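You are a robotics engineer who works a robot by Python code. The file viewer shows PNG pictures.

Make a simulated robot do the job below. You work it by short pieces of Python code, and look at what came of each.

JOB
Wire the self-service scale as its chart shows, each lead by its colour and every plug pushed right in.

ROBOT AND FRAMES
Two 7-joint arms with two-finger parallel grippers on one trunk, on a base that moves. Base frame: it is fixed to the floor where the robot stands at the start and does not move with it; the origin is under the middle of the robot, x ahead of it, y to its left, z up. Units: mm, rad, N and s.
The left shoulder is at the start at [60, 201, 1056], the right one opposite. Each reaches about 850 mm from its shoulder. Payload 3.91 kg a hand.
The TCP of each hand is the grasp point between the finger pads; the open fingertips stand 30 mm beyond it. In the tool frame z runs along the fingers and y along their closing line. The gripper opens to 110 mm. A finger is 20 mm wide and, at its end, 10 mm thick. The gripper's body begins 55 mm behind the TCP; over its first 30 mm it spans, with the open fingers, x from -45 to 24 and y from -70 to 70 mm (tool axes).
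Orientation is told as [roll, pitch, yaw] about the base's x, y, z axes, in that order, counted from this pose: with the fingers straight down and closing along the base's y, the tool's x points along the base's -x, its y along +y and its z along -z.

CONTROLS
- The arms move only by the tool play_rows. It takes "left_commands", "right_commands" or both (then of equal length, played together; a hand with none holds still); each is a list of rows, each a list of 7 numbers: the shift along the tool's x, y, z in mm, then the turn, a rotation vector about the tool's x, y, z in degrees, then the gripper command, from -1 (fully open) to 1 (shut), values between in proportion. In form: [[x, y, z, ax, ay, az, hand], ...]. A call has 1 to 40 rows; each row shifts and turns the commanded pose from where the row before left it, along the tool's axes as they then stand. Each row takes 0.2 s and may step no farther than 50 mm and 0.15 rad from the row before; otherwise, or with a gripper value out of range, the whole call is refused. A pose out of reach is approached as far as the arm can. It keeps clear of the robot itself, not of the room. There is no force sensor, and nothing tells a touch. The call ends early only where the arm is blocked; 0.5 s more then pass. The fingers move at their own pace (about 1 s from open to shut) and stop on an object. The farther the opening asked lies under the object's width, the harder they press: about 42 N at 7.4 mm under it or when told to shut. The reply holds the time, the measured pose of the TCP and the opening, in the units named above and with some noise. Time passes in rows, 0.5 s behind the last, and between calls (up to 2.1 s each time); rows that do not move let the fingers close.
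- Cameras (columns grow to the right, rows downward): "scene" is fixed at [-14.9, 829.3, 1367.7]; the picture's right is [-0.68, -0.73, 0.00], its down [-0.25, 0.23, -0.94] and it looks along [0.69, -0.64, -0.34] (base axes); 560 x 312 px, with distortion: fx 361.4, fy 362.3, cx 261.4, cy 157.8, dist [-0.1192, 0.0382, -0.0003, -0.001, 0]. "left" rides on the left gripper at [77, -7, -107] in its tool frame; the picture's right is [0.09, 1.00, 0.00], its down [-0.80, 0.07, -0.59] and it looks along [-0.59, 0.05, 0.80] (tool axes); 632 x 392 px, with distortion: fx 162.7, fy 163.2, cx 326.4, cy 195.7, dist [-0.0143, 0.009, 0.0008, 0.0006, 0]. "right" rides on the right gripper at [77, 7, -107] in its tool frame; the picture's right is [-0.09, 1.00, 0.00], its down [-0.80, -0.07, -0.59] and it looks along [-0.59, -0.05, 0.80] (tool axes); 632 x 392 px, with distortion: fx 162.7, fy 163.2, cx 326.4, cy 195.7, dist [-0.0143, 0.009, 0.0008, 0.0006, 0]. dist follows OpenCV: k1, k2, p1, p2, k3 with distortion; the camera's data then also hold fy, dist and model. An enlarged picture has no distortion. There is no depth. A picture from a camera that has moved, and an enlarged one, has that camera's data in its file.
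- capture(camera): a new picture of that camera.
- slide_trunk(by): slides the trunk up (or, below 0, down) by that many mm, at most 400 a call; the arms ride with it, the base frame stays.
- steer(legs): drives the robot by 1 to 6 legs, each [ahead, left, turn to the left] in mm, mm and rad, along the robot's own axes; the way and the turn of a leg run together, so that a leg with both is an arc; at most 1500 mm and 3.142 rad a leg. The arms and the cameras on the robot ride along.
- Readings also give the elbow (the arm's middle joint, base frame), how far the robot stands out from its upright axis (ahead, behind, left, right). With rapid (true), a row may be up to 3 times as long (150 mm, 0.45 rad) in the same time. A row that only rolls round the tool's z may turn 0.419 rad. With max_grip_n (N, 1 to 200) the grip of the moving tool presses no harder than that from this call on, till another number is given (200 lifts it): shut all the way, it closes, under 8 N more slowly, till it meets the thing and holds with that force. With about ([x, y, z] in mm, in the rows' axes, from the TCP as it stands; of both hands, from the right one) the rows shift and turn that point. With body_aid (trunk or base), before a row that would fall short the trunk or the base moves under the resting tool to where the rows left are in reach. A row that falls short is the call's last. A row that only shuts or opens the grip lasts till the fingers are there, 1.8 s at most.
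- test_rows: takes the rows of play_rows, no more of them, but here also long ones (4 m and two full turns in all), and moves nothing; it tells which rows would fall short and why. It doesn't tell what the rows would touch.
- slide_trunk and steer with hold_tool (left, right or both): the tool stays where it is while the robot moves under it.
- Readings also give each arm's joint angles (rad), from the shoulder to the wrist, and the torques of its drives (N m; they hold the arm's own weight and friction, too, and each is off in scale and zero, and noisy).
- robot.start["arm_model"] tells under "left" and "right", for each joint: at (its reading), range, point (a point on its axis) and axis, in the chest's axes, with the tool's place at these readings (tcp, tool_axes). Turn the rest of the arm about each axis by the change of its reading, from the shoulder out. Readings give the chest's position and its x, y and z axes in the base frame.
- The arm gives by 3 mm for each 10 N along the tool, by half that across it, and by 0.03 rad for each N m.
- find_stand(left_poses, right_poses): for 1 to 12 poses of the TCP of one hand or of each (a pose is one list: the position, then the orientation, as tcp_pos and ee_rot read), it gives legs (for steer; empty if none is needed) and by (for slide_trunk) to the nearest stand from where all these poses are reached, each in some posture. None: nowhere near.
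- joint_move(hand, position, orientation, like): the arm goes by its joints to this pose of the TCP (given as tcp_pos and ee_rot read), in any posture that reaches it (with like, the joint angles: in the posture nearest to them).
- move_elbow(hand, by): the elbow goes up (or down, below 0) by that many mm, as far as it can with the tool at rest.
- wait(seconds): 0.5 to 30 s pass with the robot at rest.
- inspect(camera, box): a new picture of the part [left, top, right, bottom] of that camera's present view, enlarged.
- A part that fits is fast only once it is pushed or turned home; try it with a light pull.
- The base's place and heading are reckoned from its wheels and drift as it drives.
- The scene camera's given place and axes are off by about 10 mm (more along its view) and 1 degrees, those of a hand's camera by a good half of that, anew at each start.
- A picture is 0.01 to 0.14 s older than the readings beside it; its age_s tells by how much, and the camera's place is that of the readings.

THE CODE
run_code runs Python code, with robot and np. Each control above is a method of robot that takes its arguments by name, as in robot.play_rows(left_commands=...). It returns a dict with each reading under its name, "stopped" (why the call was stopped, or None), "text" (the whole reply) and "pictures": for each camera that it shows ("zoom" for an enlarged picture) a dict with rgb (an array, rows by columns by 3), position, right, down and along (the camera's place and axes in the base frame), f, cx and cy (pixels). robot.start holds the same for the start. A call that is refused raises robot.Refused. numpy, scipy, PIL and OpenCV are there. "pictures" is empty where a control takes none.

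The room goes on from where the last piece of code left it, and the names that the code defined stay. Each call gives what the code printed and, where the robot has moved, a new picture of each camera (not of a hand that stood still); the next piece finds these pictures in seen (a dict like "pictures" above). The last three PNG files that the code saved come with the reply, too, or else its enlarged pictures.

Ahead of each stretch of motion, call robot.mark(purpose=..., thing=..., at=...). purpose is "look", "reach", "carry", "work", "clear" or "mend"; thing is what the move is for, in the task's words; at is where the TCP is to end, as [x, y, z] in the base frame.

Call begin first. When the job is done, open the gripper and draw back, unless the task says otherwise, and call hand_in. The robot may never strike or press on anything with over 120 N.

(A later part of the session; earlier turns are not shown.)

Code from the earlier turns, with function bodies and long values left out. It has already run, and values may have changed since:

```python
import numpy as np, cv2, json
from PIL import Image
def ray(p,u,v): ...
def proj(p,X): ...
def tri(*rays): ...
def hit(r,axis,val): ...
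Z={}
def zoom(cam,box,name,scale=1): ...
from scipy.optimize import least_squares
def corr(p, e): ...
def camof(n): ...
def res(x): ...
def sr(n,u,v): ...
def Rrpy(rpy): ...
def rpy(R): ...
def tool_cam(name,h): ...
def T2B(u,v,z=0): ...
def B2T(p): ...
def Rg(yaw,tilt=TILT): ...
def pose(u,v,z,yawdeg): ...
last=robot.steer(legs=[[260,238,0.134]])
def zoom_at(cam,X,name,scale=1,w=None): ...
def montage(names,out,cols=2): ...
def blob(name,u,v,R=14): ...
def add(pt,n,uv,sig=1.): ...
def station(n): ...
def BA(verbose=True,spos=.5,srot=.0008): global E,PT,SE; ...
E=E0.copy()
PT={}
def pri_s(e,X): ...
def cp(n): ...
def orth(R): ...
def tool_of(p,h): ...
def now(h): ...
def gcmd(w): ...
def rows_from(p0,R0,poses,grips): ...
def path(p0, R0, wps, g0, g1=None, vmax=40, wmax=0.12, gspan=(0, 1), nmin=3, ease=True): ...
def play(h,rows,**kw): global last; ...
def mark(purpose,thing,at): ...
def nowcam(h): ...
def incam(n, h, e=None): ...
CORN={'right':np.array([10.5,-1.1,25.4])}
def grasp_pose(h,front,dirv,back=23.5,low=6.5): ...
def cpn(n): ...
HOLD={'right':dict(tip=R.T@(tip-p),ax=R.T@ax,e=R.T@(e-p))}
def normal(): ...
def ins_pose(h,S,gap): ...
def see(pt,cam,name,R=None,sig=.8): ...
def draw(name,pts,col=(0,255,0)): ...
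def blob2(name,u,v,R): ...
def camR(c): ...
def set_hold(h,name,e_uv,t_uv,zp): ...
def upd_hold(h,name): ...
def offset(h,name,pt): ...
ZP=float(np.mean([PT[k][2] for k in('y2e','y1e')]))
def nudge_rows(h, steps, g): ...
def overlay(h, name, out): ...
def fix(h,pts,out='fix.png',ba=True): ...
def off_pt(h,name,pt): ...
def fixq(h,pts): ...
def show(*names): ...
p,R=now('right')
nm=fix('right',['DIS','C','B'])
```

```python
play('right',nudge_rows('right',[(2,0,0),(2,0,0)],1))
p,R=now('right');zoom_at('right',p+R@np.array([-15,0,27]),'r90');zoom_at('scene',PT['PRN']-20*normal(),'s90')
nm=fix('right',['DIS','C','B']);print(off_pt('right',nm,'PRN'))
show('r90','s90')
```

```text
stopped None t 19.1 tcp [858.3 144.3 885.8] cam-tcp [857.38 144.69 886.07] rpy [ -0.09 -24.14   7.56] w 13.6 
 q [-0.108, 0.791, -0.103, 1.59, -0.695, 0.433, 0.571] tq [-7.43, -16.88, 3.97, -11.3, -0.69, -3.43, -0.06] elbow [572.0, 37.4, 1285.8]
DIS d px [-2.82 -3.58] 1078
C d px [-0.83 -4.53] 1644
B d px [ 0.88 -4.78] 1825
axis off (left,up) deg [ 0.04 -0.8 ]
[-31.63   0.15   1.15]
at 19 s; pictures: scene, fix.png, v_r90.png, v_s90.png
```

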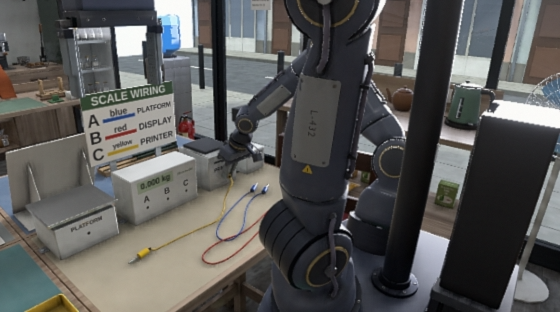

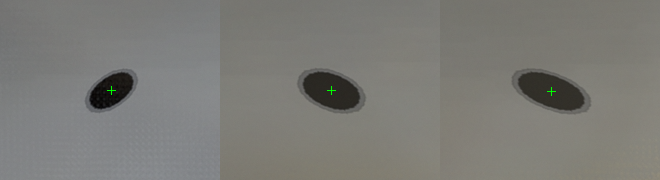

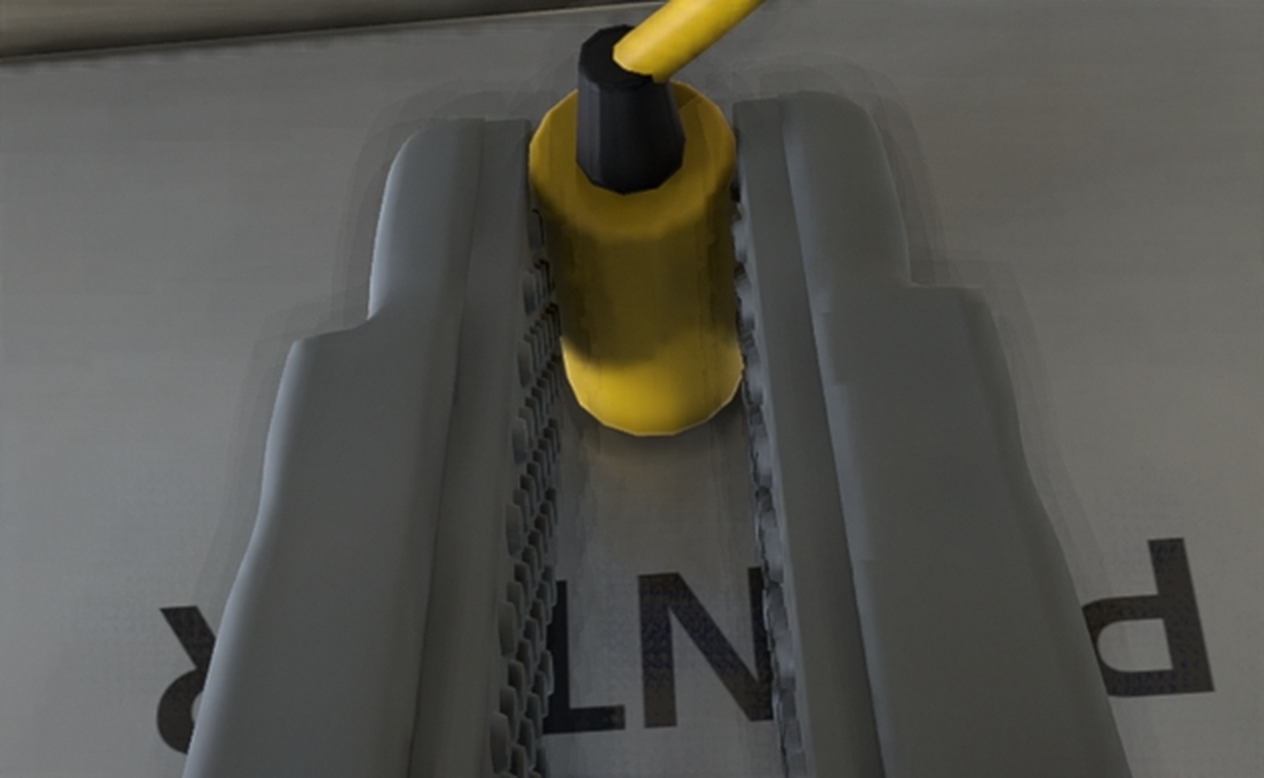

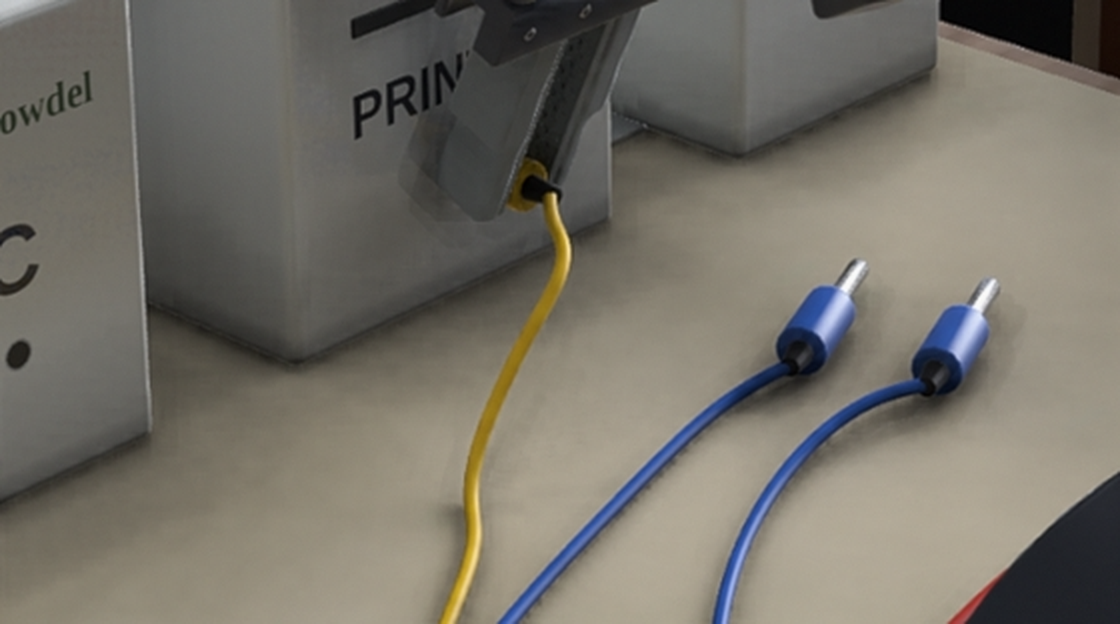

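```python
def on_face(name,uv):
    o,d=ray(cp(name),*uv);n=normal();return o+d*((PT['B']-o)@n)/(d@n)
print('front top edge on face, rel. socket',B2T(on_face('r90',(655/2,436/2))-PT['PRN']))
mark('work','yellow lead, light pull at PRINTER',now('right')[0])
play('right',nudge_rows('right',[(-4,0,0),(-4,0,0),(-2.5,0,0)],1))
p,R=now('right');zoom_at('right',p+R@np.array([-15,0,27]),'r91');zoom_at('scene',PT['PRN']-20*normal(),'s91')
nm=fix('right',['DIS','C','B']);print(off_pt('right',nm,'PRN'))
zoom('scene',[110,235,180,275],'s92');zoom_at('left',PT['y1e'],'l92')
montage(['r90','r91','s92','l92'],'m1.png')
```

```text
front top edge on face, rel. socket [ 0.19 -0.36  7.76]
stopped None t 20.1 tcp [857.9 144.2 885.1] cam-tcp [858.42 144.56 885.96] rpy [  0.03 -24.9    7.47] w 13.6 
 q [-0.124, 0.78, -0.126, 1.618, -0.707, 0.398, 0.593] tq [-7.55, -15.47, 3.25, -3.76, 0.0, -0.42, -0.11] elbow [571.0, 39.1, 1292.1]
DIS d px [1.48 3.4 ] 1105
C d px [-8.4   3.33] 1657
B d px [-10.82   3.5 ] 1832
axis off (left,up) deg [ 0.01 -0.05]
[-31.61   0.11   0.95]
at 20 s; pictures: scene, s92.png, l92.png, m1.png
```

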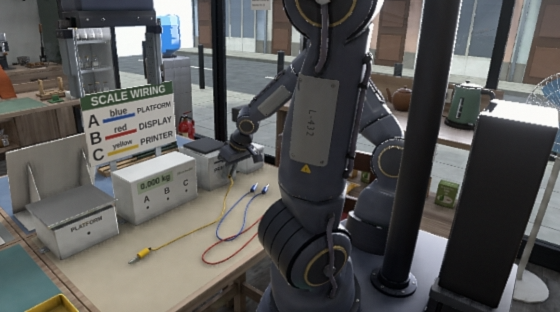

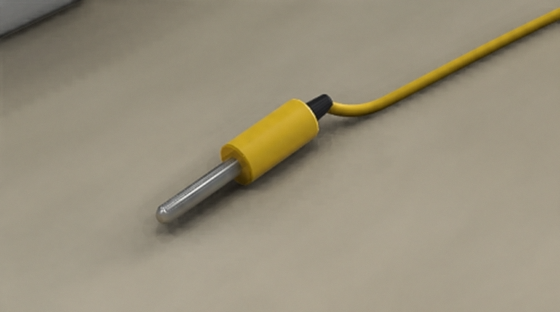

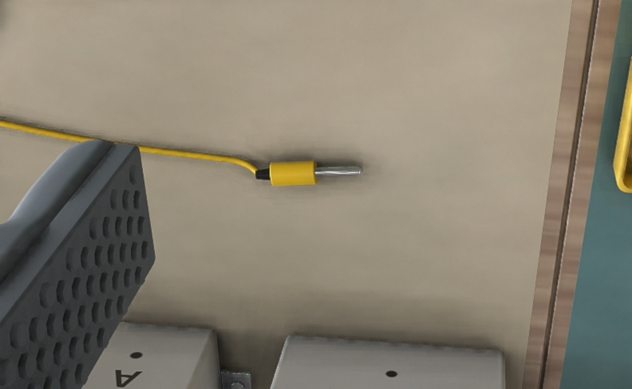

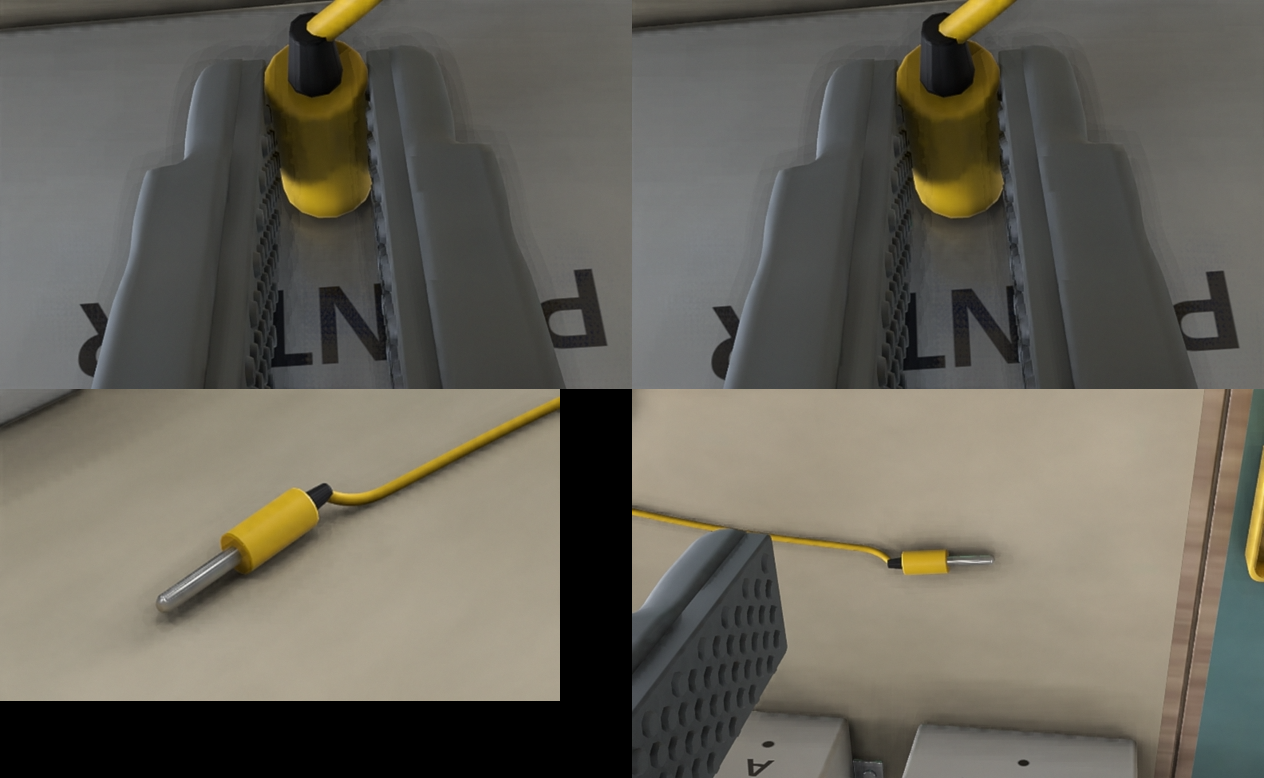

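```python
play('right',nudge_rows('right',[(-2.5,0,0)],1))
p,R=now('right');zoom_at('right',p+R@np.array([-15,0,27]),'r93')
nm=fix('right',['DIS','C','B']);print(off_pt('right',nm,'PRN'))
e1=tri(ray(cp('s92'),329,101),ray(cp('l92'),256,175));t1=tri(ray(cp('s92'),159,217),ray(cp('l92'),361,170));print(e1,t1)
print(hit(ray(cp('l92'),256,175),2,ZP),hit(ray(cp('l92'),361,170),2,ZP))
montage(['r91','r93'],'m1.png')
```

```text
stopped None t 20.6 tcp [857.5 144.3 886.4] cam-tcp [856.42 143.95 885.59] rpy [  0.09 -25.17   7.34] w 13.6 
 q [-0.131, 0.777, -0.134, 1.627, -0.71, 0.387, 0.602] tq [-7.9, -15.01, 3.46, -1.71, 0.18, 0.32, -0.04] elbow [568.5, 40.0, 1292.7]
DIS d px [-9.09 -2.84] 1103
C d px [-2.08 -3.14] 1657
B d px [-0.2  -3.21] 1836
axis off (left,up) deg [-0.06  0.22]
[-31.21   0.11   0.84]
(array([705.04, 511.48, 833.73]), [0.2, 0.2]) (array([688.19, 576.53, 830.9 ]), [0.4, 0.4])
[706.98 511.05 830.09] [688.36 576.11 830.09]
at 21 s; pictures: scene, r122.png, fix.png, m1.png
```

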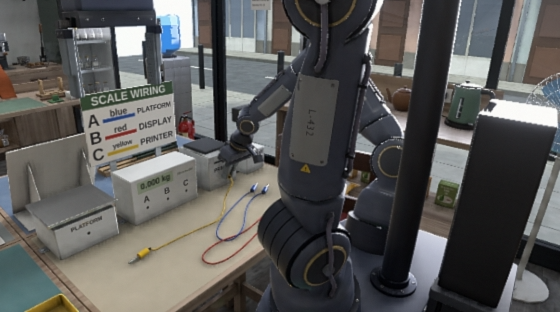

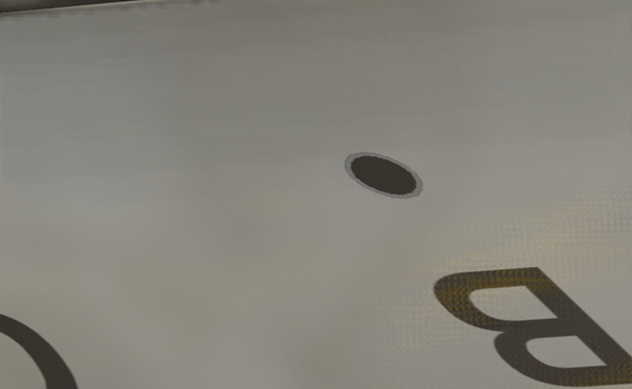

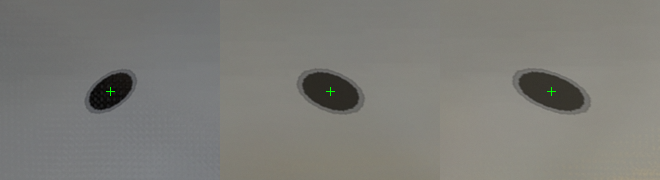

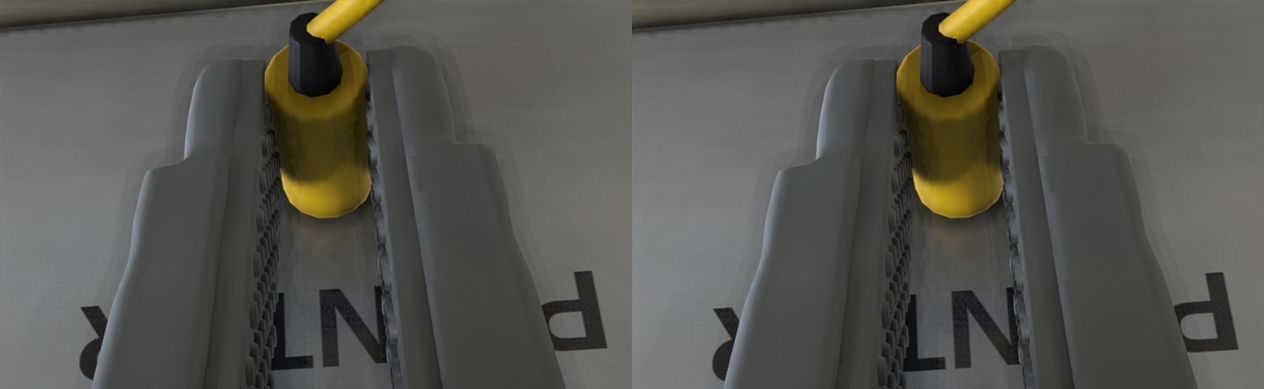

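```python
mark('work','yellow lead, plug home in PRINTER',now('right')[0])
play('right',nudge_rows('right',[(5,0,0),(4,0,0),(0,0,0),(-4,0,0)],1))
p,R=now('right')
mark('clear','yellow lead, plug in PRINTER',p-40*R[:,2])
play('right',[[0,0,0,0,0,0,gcmd(30)]])
zoom_at('right',p+R@np.array([-15,0,27]),'r94');zoom_at('scene',PT['PRN']-20*normal(),'s94')
nm=fix('right',['DIS','C','B']);print('front top edge on face',B2T(on_face('r94',(327,218))-PT['PRN']))
show('r94','s94')
```

```text
stopped None t 21.8 tcp [857.7 144.3 886.7] cam-tcp [857.25 144.86 885.65] rpy [ -0.02 -24.74   7.48] w 13.6 
 q [-0.122, 0.782, -0.124, 1.613, -0.702, 0.403, 0.588] tq [-7.23, -14.74, 3.14, -5.19, -0.22, -1.16, -0.04] elbow [566.9, 40.2, 1291.0]
stopped None t 22.5 tcp [857.3 147.  887.3] cam-tcp [859.03 146.87 887.12] rpy [  0.07 -24.83   7.55] w 30.4 
 q [-0.124, 0.784, -0.122, 1.609, -0.7, 0.407, 0.588] tq [-5.79, -14.57, 2.07, -4.26, -0.19, -0.43, 0.0] elbow [570.5, 40.1, 1289.3]
DIS d px [10.46  5.9 ] 1086
C d px [1.91 6.16] 1652
B d px [2.18 6.11] 1828
front top edge on face [ 0.2  -1.03  6.14]
at 23 s; pictures: scene, right, fix.png, v_r94.png, v_s94.png
```

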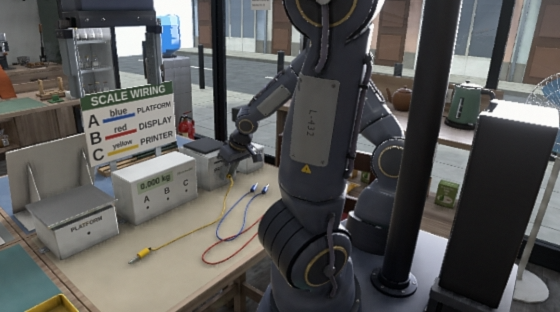

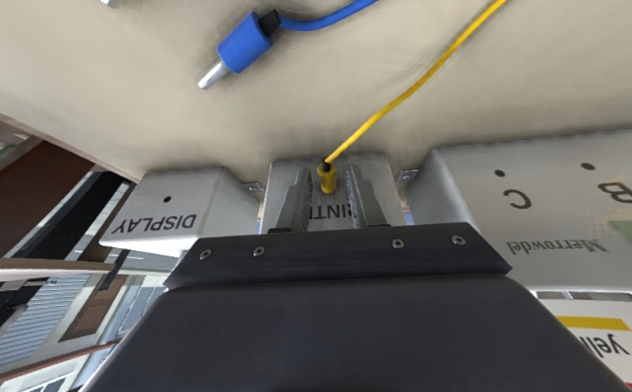

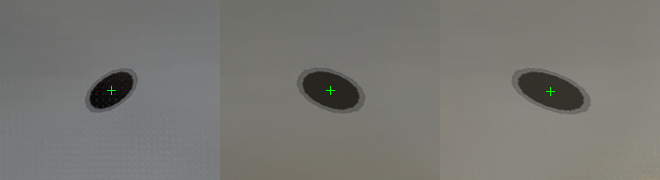

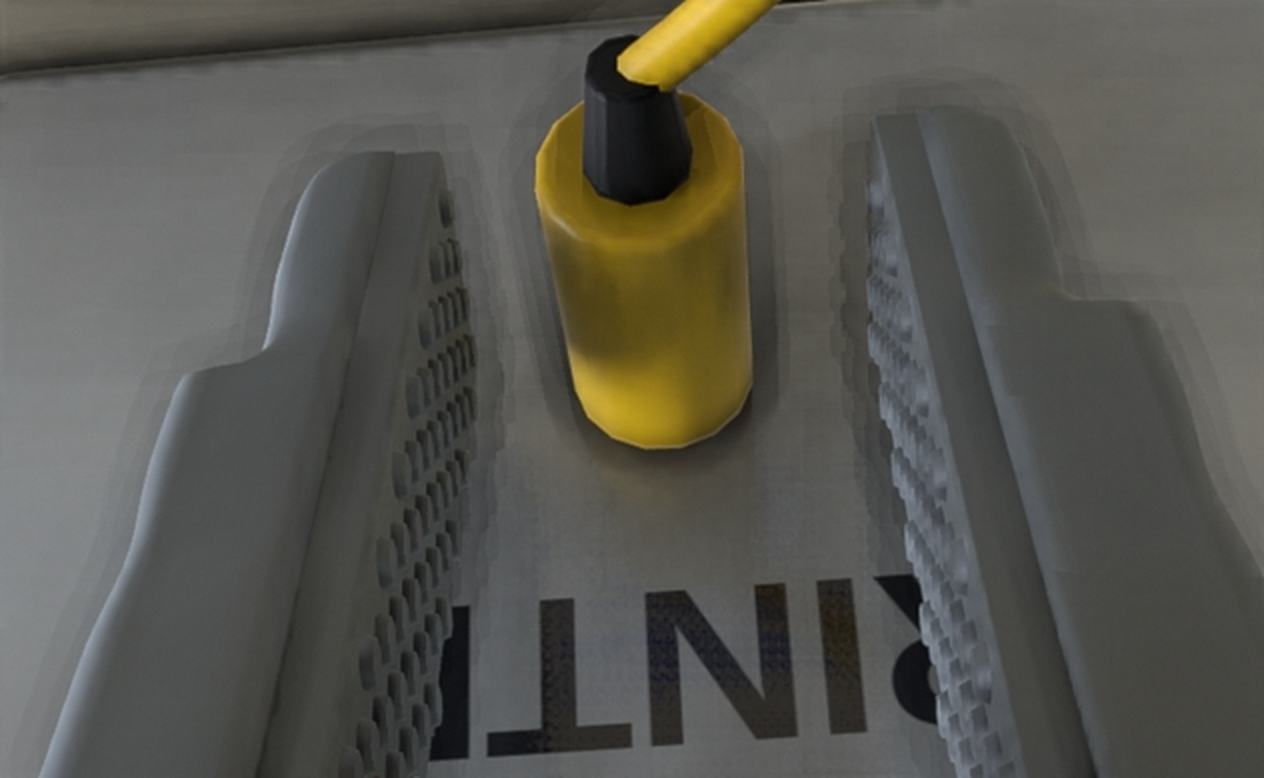

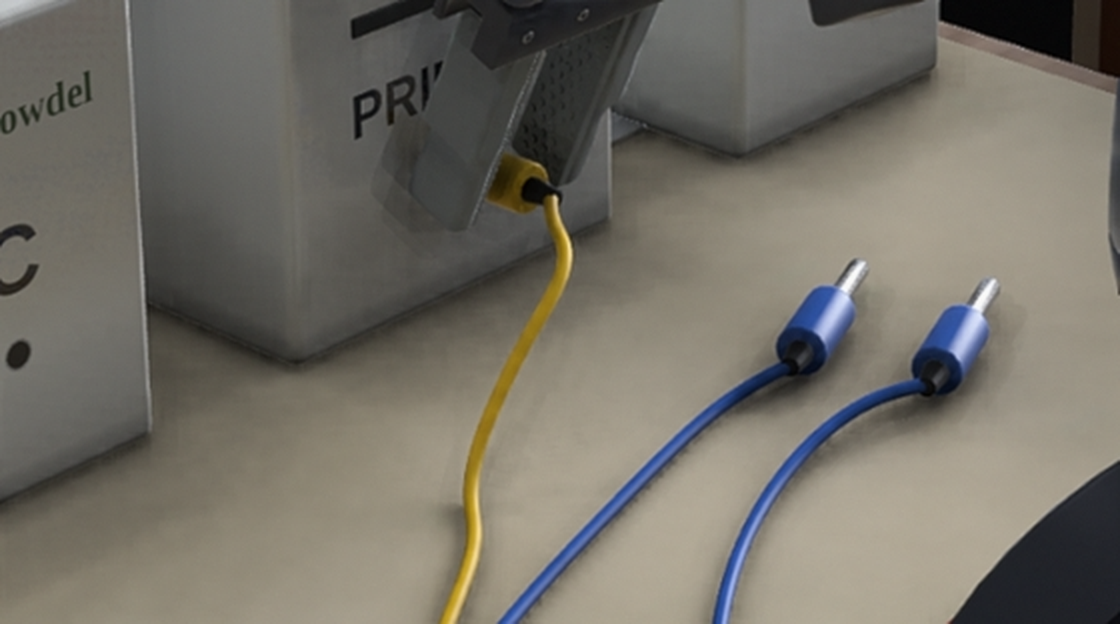

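```python
print('front top edge on face',B2T(on_face('r94',(332,224))-PT['PRN']))
def corner_right():
    out=[]
    for a,b,sg in((('rfa',735,197),('r23',443,235),1),(('rfb',388,133),('r23',868,200),-1)):
        o1,d1=ray(incam(a[0],'right'),a[1]/2,a[2]/2);o2,d2=ray(incam(b[0],'right'),b[1]/2,b[2]/2)
        out.append(tri((o1+np.array([0,40*sg,0]),d1),(o2,d2))[0])
    return np.mean(out,0)
CORN['right']=corner_right();ZP=float(np.mean([PT[k][2] for k in('y2e','y1e')]));print(CORN,ZP)
p,R=tool_of(Z['r31'],'right');c=cp('r31');c0=cpn('r31');print('first grasp corner z',(p+R@CORN['right'])[2]+c['position'][2]-c0['position'][2])
e=hit(ray(cp('l92'),256,175),2,ZP);t=hit(ray(cp('l92'),361,170),2,ZP);d=(t-e)/np.linalg.norm(t-e)
pg,Rgp=grasp_pose('right',e+38*d,d);p1=pg-55*Rgp[:,2]
p0,R0=now('right')
mark('clear','yellow lead, plug in PRINTER',p0-45*R0[:,2])
wps=[(p0-45*R0[:,2],R0),(T2B(790,200,945),Rg(np.radians(50))),(p1,Rgp)]
rows=path(p0,R0,wps,gcmd(30),gcmd(34),vmax=38);print(len(rows),p1,np.degrees(rpy(Rgp)))
print(robot.test_rows(right_commands=rows+[[0,0,55,0,0,0,gcmd(30)]])['text'])
```

```text
front top edge on face [ 0.19 -0.27  7.34]
{'right': array([ 8.66,  1.71, 26.65])} 830.9507579684368
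first grasp corner z 823.8518681818607
19 [711.67 499.97 902.11] [  0.   -25.   105.99]
every row is in reach
at 23 s; pictures: scene
```

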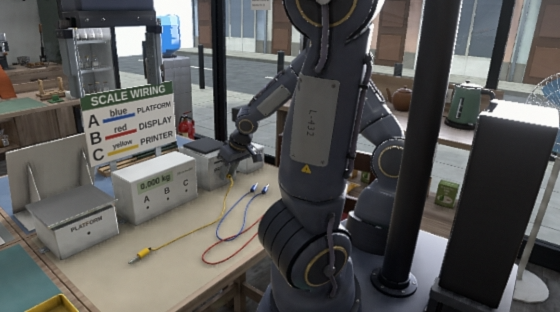

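```python
mark('reach','yellow lead, second plug',pg)
play('right',rows)
zoom_at('right',e+36*d,'r200');zoom_at('scene',e+36*d,'s200',w=70);zoom_at('scene',PT['PRN']-20*normal(),'s201',w=70)
nm=fix('right',['PLAT'])
show('r200');montage(['s200','s201'],'m1.png')
```

```text
stopped None t 27.0 tcp [711.1 498.5 901.8] cam-tcp [711.83 499.6  901.15] rpy [ -0.05 -25.09 105.77] w 33.6 
 q [-0.232, 1.246, 0.663, 1.183, -0.675, 0.927, -0.768] tq [-6.03, -17.75, 5.73, -3.0, 0.19, -0.41, 0.05] elbow [628.7, 136.9, 1184.9]
PLAT d px [-5.08 -7.19] 426
at 27 s; pictures: scene, right, fix.png, v_r200.png, m1.png
```

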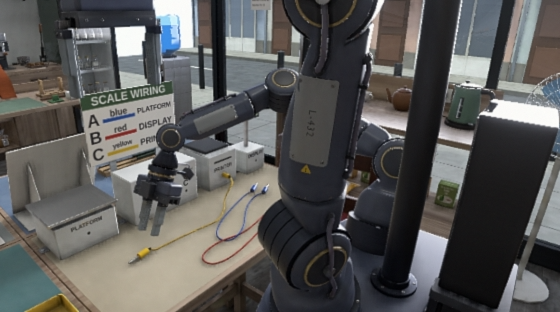

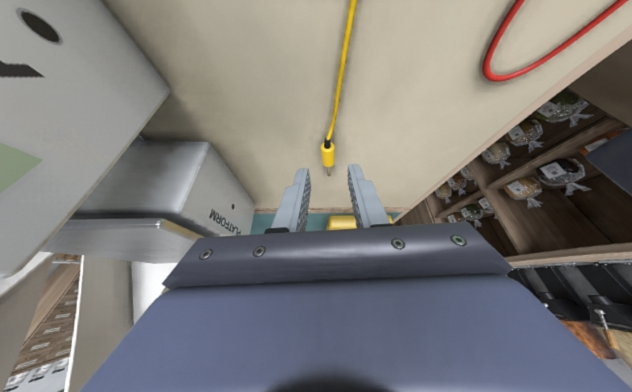

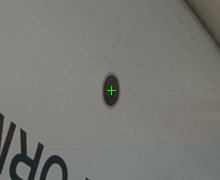

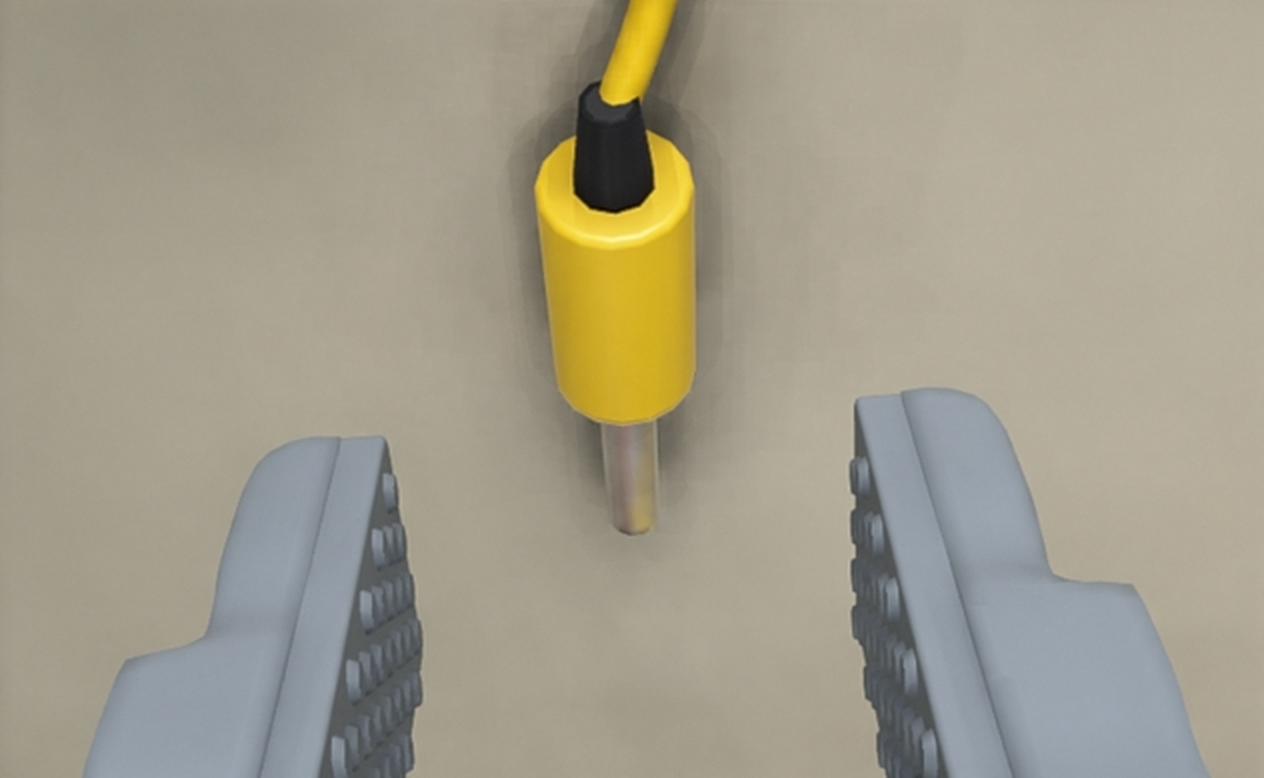

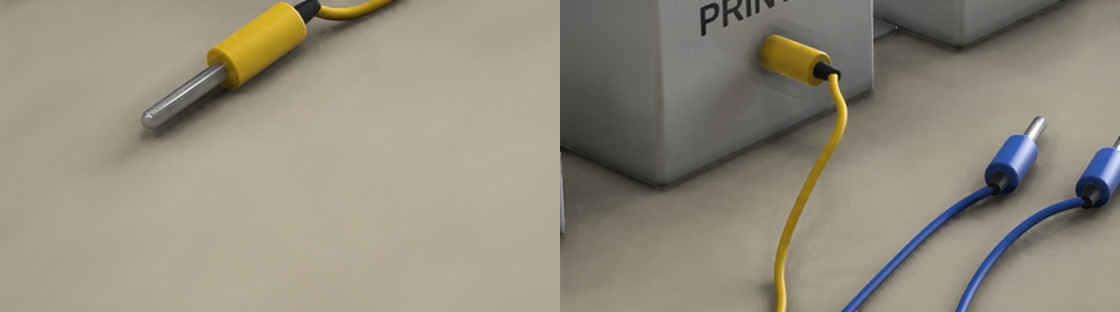

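```python
add('Y1e','r200',(607/2,101/2),1);add('Y1t','r200',(634/2,526/2),1.5)
add('Y1e','s92',(329,101),2);add('Y1t','s92',(159,217),2);add('Y1e','l92',(256,175),1);add('Y1t','l92',(361,170),1)
nm=fix('right',['A'])
print(PT['Y1e'],PT['Y1t'],ZP)
c=cp('r200')
def plug_from(name,e_uv,f_uv,t_uv,zp):
    c=cp(name);e=hit(ray(c,*e_uv),2,zp);f=hit(ray(c,*f_uv),2,zp+7.5);t=hit(ray(c,*t_uv),2,zp)
    print('e',e,'f',f,'t',t,'lens',np.linalg.norm((f-e)[:2]),np.linalg.norm(t-e));return e,f,t
plug_from('r20',(219,32),(478/2,387/2),(249.5,252),ZP)
e,f,t=plug_from('r200',(607/2,101/2),(627/2,425/2),(634/2,526/2),ZP)
```

```text
A d px [-21.45 -33.68] 11337
[707.02 510.96 832.96] [690.36 576.2  830.07] 830.9507579684368
e [739.27 547.82 830.95] f [738.83 585.35 838.45] t [738.61 615.73 830.95] lens 37.52893624687759 67.91155763151036
e [706.59 512.71 830.95] f [697.67 547.89 838.45] t [690.73 575.15 830.95] lens 36.29355965534523 64.42163110901848
at 27 s; pictures: r127.png, fix.png
```

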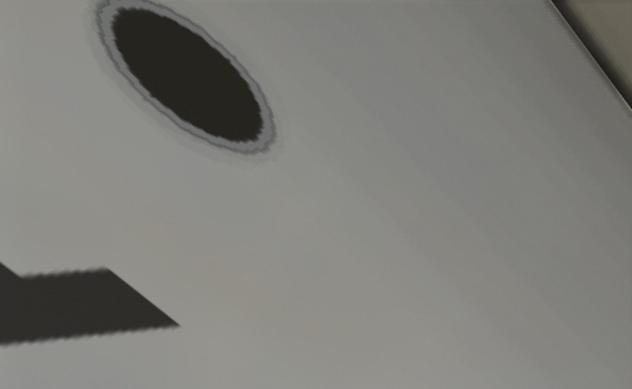

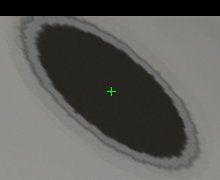

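```python
def grasp_pose(h,front,dirv,back=24.,low=6.3,tilt=25):
    yaw=np.arctan2(dirv[1],dirv[0]);R=Rg(yaw,np.radians(tilt));dv=np.array([np.cos(yaw),np.sin(yaw),0])
    c=np.array([front[0],front[1],ZP-low])-back*dv
    return c-R@CORN[h],R
def true_now(h,name):
    # tool pose with the station's correction from the fit
    c=cp(name);c0=incam(name,h);R=camR(c)@camR(c0).T;return c['position']-R@c0['position'],R
CORN['right']=corner_right();ZP=float(np.mean([PT[k][2] for k in('y2e','y1e')]))
pg,Rgp=grasp_pose('right',f,PT['Y1t']-PT['Y1e'],tilt=22.5)
p0,R0=true_now('right','r200');print(p0,now('right')[0],pg,R0.T@(pg-p0))
mark('reach','yellow lead, second plug',pg)
play('right',path(p0,R0,[(pg,Rgp)],gcmd(34),gcmd(28),vmax=22,gspan=(0,.8))+[[0,0,0,0,0,0,gcmd(28)],[0,0,0,0,0,0,1]])
p,R=now('right');zoom('right',[275,148,381,214],'r210');zoom('scene',[105,230,175,270],'s210')
show('r210','s210');print({k:Z['r210'][k] for k in('f','cx','cy')},{k:Z['r31'][k] for k in('f','cx','cy')},{k:Z['r40'][k] for k in('f','cx','cy')})
```

```text
[711.45 500.88 901.98] [711.83 499.6  901.15] [705.6  522.42 852.6 ] [ 0.73 -0.19 54.19]
stopped None t 29.1 tcp [705.1 521.4 852.7] cam-tcp [706.21 521.89 852.39] rpy [  0.16 -22.44 104.36] w 13.1 
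 q [-0.302, 1.356, 0.595, 1.107, -0.705, 0.885, -0.721] tq [-5.96, -18.24, 5.59, -3.13, 0.18, -0.32, -0.01] elbow [630.6, 171.4, 1157.0]
{'f': 960.2, 'cx': 306.6, 'cy': 281.6} {'f': 960.2, 'cx': 312.5, 'cy': 246.3} {'f': 961.4, 'cx': 306.8, 'cy': 228.5}
at 29 s; pictures: scene, right, s210.png, v_r210.png, v_s210.png
```

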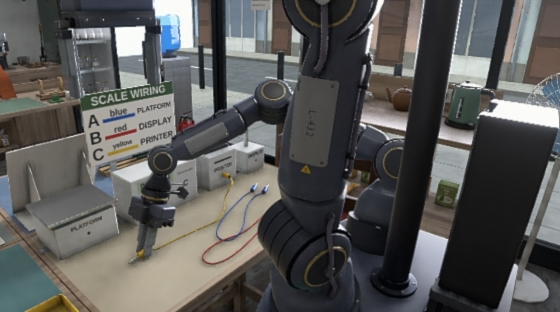

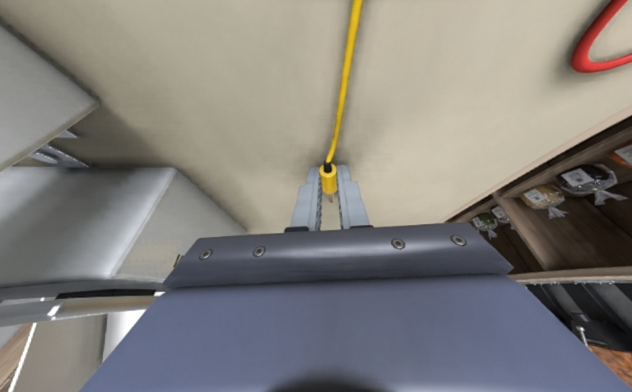

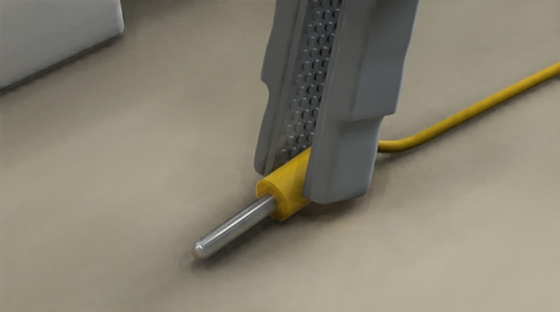

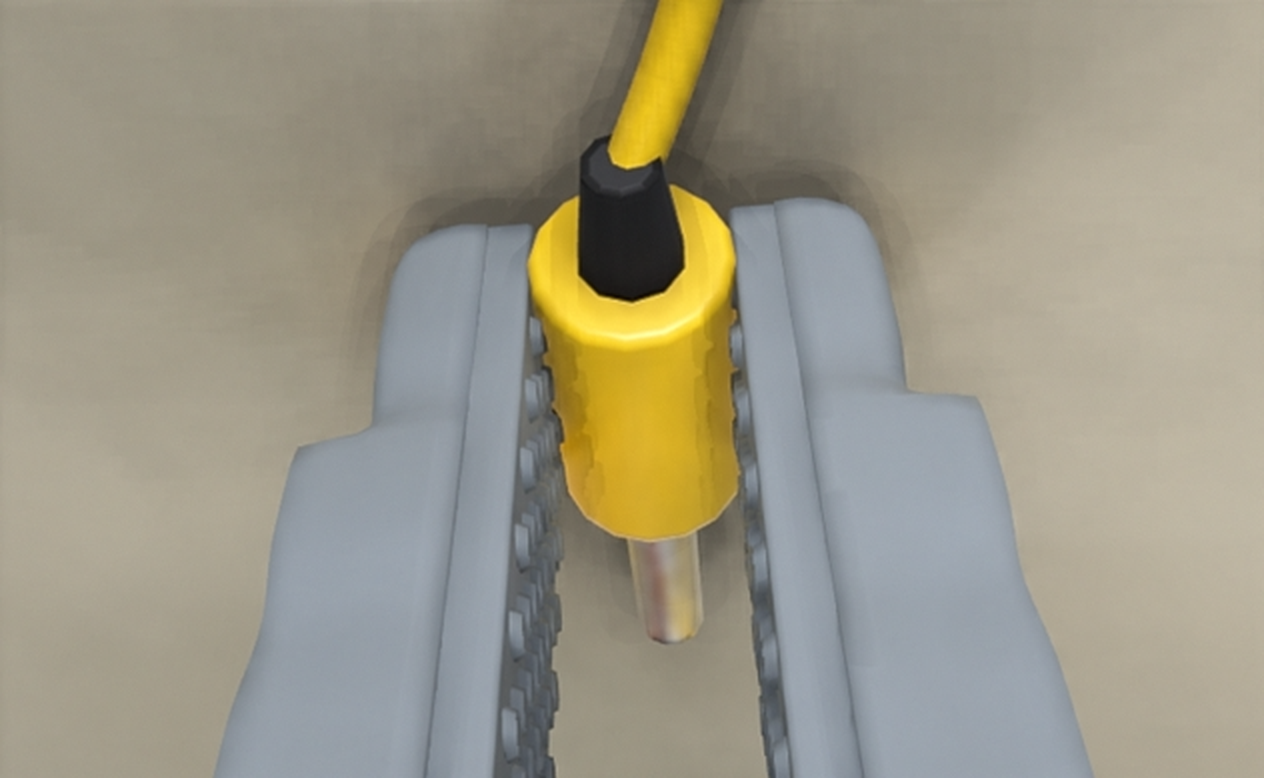

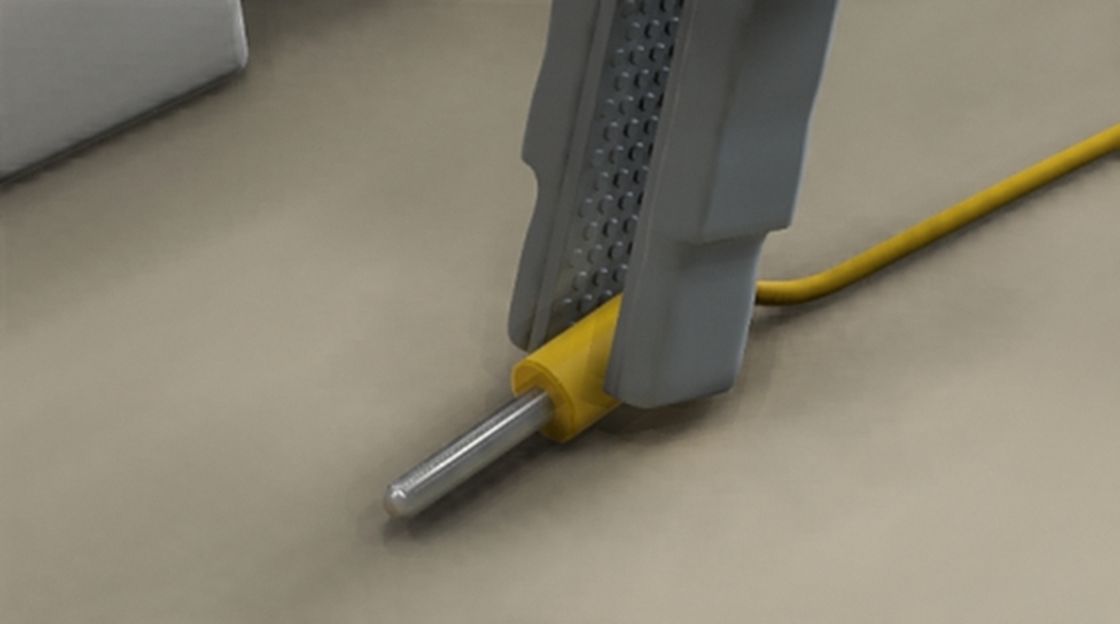

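```python
def camray(name,uv):
    p=Z[name];d=np.array([(uv[0]-p['cx'])/p['f'],(uv[1]-p['cy'])/p['f'],1]);return d/np.linalg.norm(d)
REF=dict(HOLD['right'])
def up_of(h,name,a):
    c=incam(name,h);y=camR(c).T@np.array([0,1.,0]);u=np.cross(a,y);u/=np.linalg.norm(u)
    return u if u@(camR(c).T@np.array([0,0,-1.]))>0 else -u
# lengths along the axis at which the picked features lie, from the first plug
def along_len(name,uv,H,upo,h='right'):
    o=H['ce']+upo*up_of(h,name,H['cax']);d=camray(name,uv);s=np.linalg.lstsq(np.c_[H['cax'],-d],-o,rcond=None)[0];return s[0]
LF=along_len('r31',(667/2,471/2),REF,7.5);LT=along_len('r31',(688/2,576/2),REF,2.0);print(LF,LT)
def solve_hold(h,name,e_uv,f_uv,t_uv,fdist):
    def un(x):
        a=np.array([x[3],x[4],1.]);a/=np.linalg.norm(a);u=up_of(h,name,a);return x[:3],a,u
    p=Z[name];pr=lambda X:np.array([p['cx']+p['f']*X[0]/X[2],p['cy']+p['f']*X[1]/X[2]])
    def rs(x):
        e,a,u=un(x);f=e+LF*a+7.5*u;t=e+LT*a+2*u
        return np.r_[pr(e)-e_uv,(pr(f)-f_uv)*[.4,1],pr(t)-t_uv,(np.linalg.norm(f)-fdist)/.3]
    s=least_squares(rs,np.r_[REF['ce'],REF['cax'][:2]/REF['cax'][2]]);e,a,u=un(s.x)
    HOLD[h]=dict(ce=e,cax=a,ctip=e+68*a);upd_hold(h,name)
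    print('res',s.fun,'tip',HOLD[h]['tip'],'e',HOLD[h]['e'],'pitch',np.degrees(np.arctan2(HOLD[h]['ax'][2],-HOLD[h]['ax'][0])),'yaw',np.degrees(HOLD[h]['ax'][1]))
FD=np.linalg.norm(REF['ce']+LF*REF['cax']+7.5*up_of('right','r31',REF['cax']))
def fdist_table(name,f_uv): c=cp(name);return np.linalg.norm(hit(ray(c,*f_uv),2,ZP+7.5)-c['position'])
print(FD,fdist_table('r31',(667/2,471/2)),fdist_table('r210',(650/2,541/2)))
solve_hold('right','r31',(627/2,92/2),(667/2,471/2),(688/2,576/2),FD)
solve_hold('right','r210',(619/2,165/2),(650/2,541/2),(672/2,643/2),FD)
p2,R2=ins_pose('right',PT['C']-np.array([0,0,.6]),7);print(p2,np.degrees(rpy(R2)))
p0,R0=now('right')
wps=[(p0+np.array([2,-6,30]),R0),(T2B(790,300,900),Rg(np.radians(50))),(p2-22*normal()+np.array([0,0,3]),R2),(p2,R2)]
rows=path(p0,R0,wps,1,vmax=30)
print(len(rows),robot.test_rows(right_commands=rows)['text'])
```

```text
38.0264078808875 68.51494197657561
157.54844775344944 155.79637857969894 155.48072062285308
res [-0.08  0.06  0.57 -0.13 -0.15  0.07 -0.02] tip [-43.78   1.52  43.81] e [17.86  1.05 15.1 ] pitch 24.975848164724756 yaw 0.39885440291548596
res [-0.18  0.08  1.28 -0.19 -0.34  0.11 -0.02] tip [-43.52   1.1   44.09] e [17.82  1.28 14.75] pitch 25.563948616090734 yaw -0.15137943912105795
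[797.92 297.62 885.85] [  0.   -25.56   7.96]
19 every row is in reach
at 29 s; pictures: scene
```

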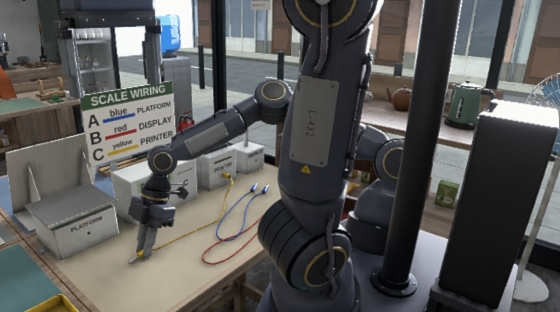

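```python
k=155.8/FD;REF['ce']=REF['ce']*k;LF*=k;LT*=k;FD=155.8
solve_hold('right','r31',(627/2,92/2),(667/2,471/2),(688/2,576/2),FD)
print('flush',off_pt('right','r90','PRN'),off_pt('right','r91','PRN'),off_pt('right','r60','PRN'))
solve_hold('right','r210',(619/2,165/2),(650/2,541/2),(672/2,643/2),155.6)
p2,R2=ins_pose('right',PT['C'],7)
wps=[(p0+np.array([2,-6,30]),R0),(T2B(790,300,900),Rg(np.radians(50))),(p2-22*normal()+np.array([0,0,3]),R2),(p2,R2)]
rows=path(p0,R0,wps,1,vmax=30)
mark('carry','yellow lead, plug for C',p2)
play('right',rows)
def check(h,pt,others,tag):
    zoom(h,[275,148,381,214] if h=='right' else [270,148,376,214],h[0]+tag);nm=fix(h,others)
    o=off_pt(h,nm,pt);print('gap,left,up',o);overlay(h,h[0]+tag,'ov.png')
    zoom_sc(PT[pt]-20*normal(),'s'+tag)
    ov=np.array(Image.open('ov.png').resize((545,389)));fx=np.array(Image.open('fix.png'))[:,:632]
    montage([h[0]+tag,ov,'s'+tag,fx],'chk.png');return o
def zoom_sc(X,name,w=94):
    p=corr(robot.start['pictures']['scene'],E[2]);u,v=proj(p,X);hh=int(round(w*312/560))
    l=int(round(u-w/2));t=int(round(v-hh/2));return zoom('scene',[l,t,l+w,t+hh],name)
_zoom=zoom
def zoom(cam,box,name,scale=None):
    p=robot.inspect(camera=cam,box=[int(b) for b in box])['pictures']['zoom'];Z[name]=p;return p
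o=check('right','C',['DIS','B','A'],'220')
```

```text
res [-0.08 -0.05  0.58  0.11 -0.15 -0.06  0.02] tip [-43.19   1.57  42.56] e [18.44  1.09 13.83] pitch 24.994315912978347 yaw 0.40058306379597686
axis off (left,up) deg [ 0.1  -0.84]
axis off (left,up) deg [ 0.07 -0.1 ]
axis off (left,up) deg [-0.16 -0.02]
flush [-30.5    0.05   0.19] [-30.5    0.01   0.04] [-9.3  -0.12 -0.22]
res [-0.19 -0.06  1.29  0.12 -0.34 -0.06  0.03] tip [-42.8    1.16  42.7 ] e [18.5   1.34 13.28] pitch 25.63880530335734 yaw -0.15209043632659963
stopped None t 33.5 tcp [797.1 297.6 886.1] cam-tcp [797.75 296.65 886.9 ] rpy [  0.02 -25.91   8.05] w 13.1 
 q [-0.593, 0.915, -0.304, 1.646, -0.679, 0.391, 0.962] tq [-5.74, -15.21, 0.06, -4.28, -0.26, -0.33, -0.02] elbow [535.6, 158.2, 1302.9]
DIS d px [-5.83  2.85] 786
B d px [1.24 0.94] 1080
A d px [2.7 0.7] 1134
axis off (left,up) deg [0.1  0.27]
gap,left,up [ 7.95  0.8  -1.21]
at 33 s; pictures: scene, right, fix.png, ov.png, chk.png
```

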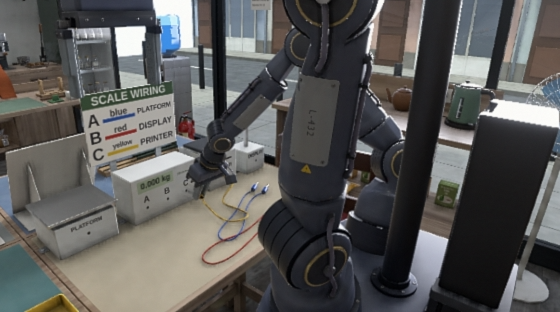

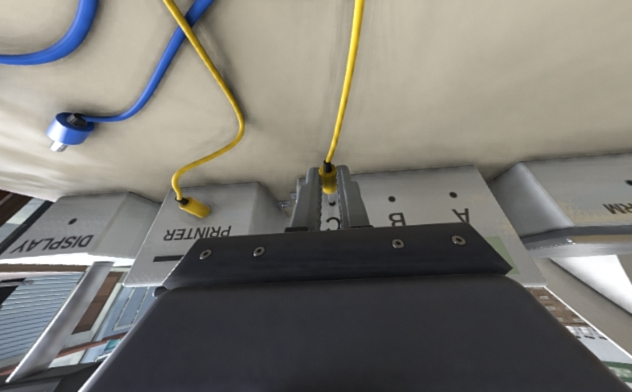

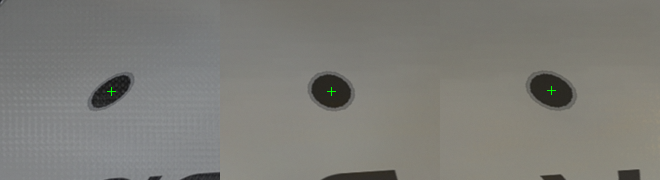

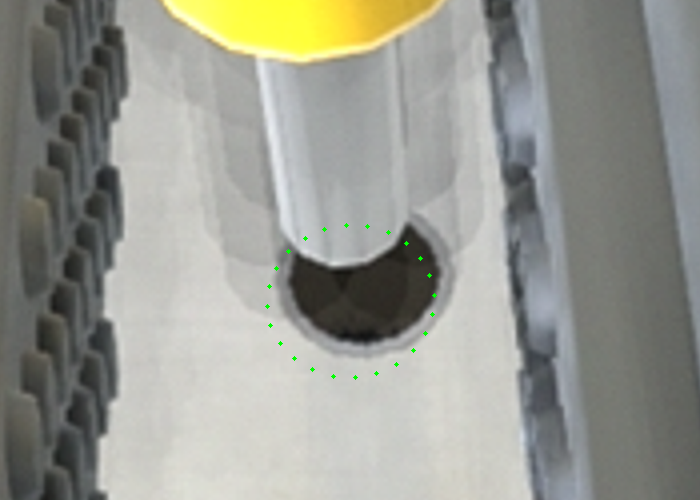

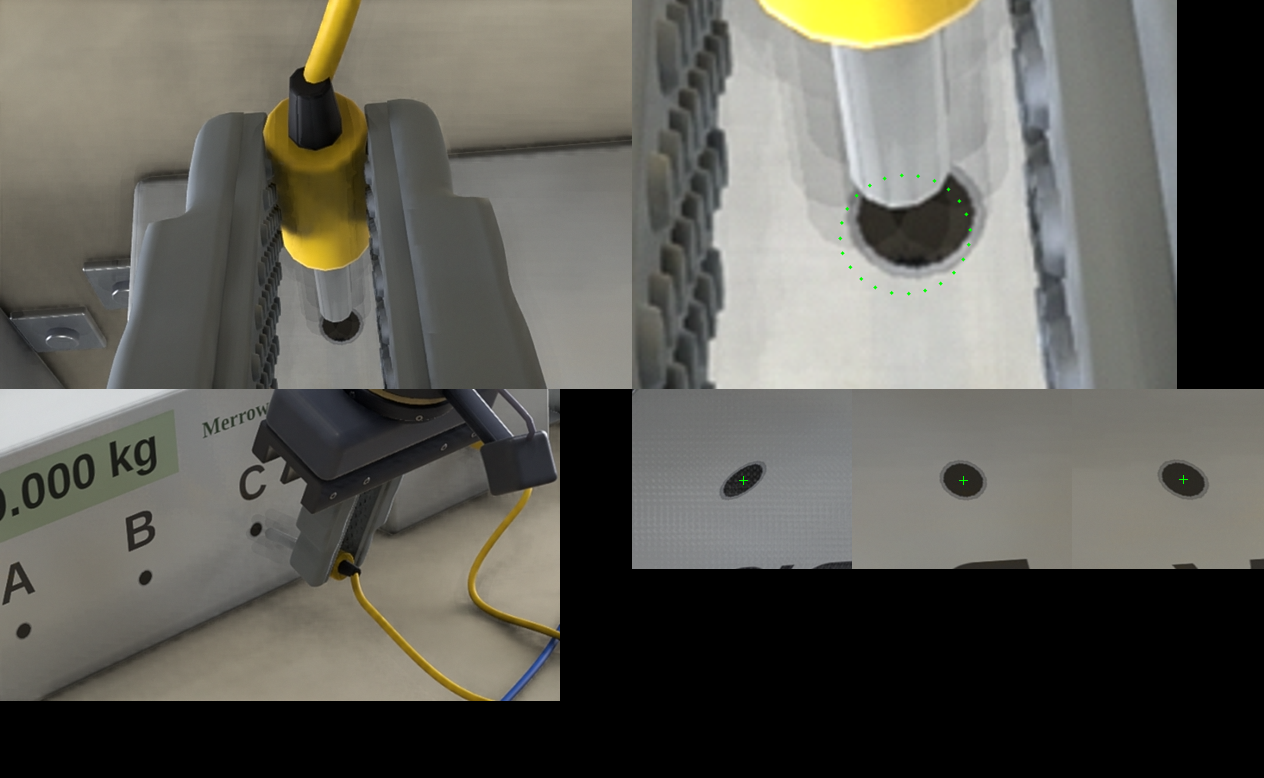

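```python
def push(h,pt,o,others,thing,tag):
    p,R=now(h);n=normal();t0=last[h+'_joint torques'][5]
    mark('work',thing,p+(o[0]+30.5)*n)
    g=o[0];a=max(g-3,1)
    play(h,nudge_rows(h,[(a*.4,o[1]*.8,o[2]*.8),(a*.6,o[1]*.2,o[2]*.2),(g-a+1,0,0),(4,0,0),(4,0,0)],1))
    zoom(h,[275,148,381,214] if h=='right' else [270,148,376,214],h[0]+tag+'a');nm=fix(h,others);o1=off_pt(h,nm,pt);dt=last[h+'_joint torques'][5]-t0
    print('started',o1,'dtq',dt)
    if o1[0]>-7 or abs(dt)>1.0 or np.abs(o1[1:]).max()>1.2: print('NOT FREE');montage([h[0]+tag+'a'],'chk.png');return False
    rem=30.5+o1[0]+8
    play(h,nudge_rows(h,[(rem*f,0,0) for f in(.15,.24,.24,.17,.12,.08)],1))
    zoom(h,[275,148,381,214] if h=='right' else [270,148,376,214],h[0]+tag+'b');nm=fix(h,others);o2=off_pt(h,nm,pt);print('pressed',o2,'dtq',last[h+'_joint torques'][5]-t0)
    zoom_sc(PT[pt]-20*n,'s'+tag+'b');montage([h[0]+tag+'a',h[0]+tag+'b','s'+tag+'b',np.array(Image.open('fix.png'))[:,:632]],'chk.png');return True
push('right','C',o,['DIS','B','A'],'yellow lead, plug into C','221')
```

```text
stopped None t 34.8 tcp [815.7 299.3 885.6] cam-tcp [815.1  299.79 884.53] rpy [  0.   -25.88   8.14] w 13.1 
 q [-0.552, 0.937, -0.274, 1.581, -0.665, 0.422, 0.92] tq [-5.26, -14.59, 0.47, -4.72, -0.24, -0.33, 0.0] elbow [549.0, 157.7, 1296.2]
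DIS d px [8.54 0.42] 913
B d px [ 0.22 -2.56] 1258
A d px [-1.39 -2.92] 1313
axis off (left,up) deg [0.13 0.25]
started [-8.76  0.31  0.09] dtq 0.0
stopped None t 36.2 tcp [836.8 302.  885.9] cam-tcp [836.88 303.72 885.46] rpy [ -0.03 -24.75   8.02] w 13.1 
 q [-0.487, 0.977, -0.215, 1.464, -0.632, 0.499, 0.84] tq [-4.17, -17.4, -0.98, -10.6, -1.22, -2.57, -0.09] elbow [563.3, 154.9, 1275.4]
DIS d px [ 9.32 -1.81] 1062
B d px [4.54 1.23] 1507
A d px [4.27 2.09] 1595
axis off (left,up) deg [ 0.05 -0.89]
pressed [-30.45   0.04   0.79] dtq -2.2399999999999998
at 36 s; pictures: scene, right, fix.png, chk.png
```

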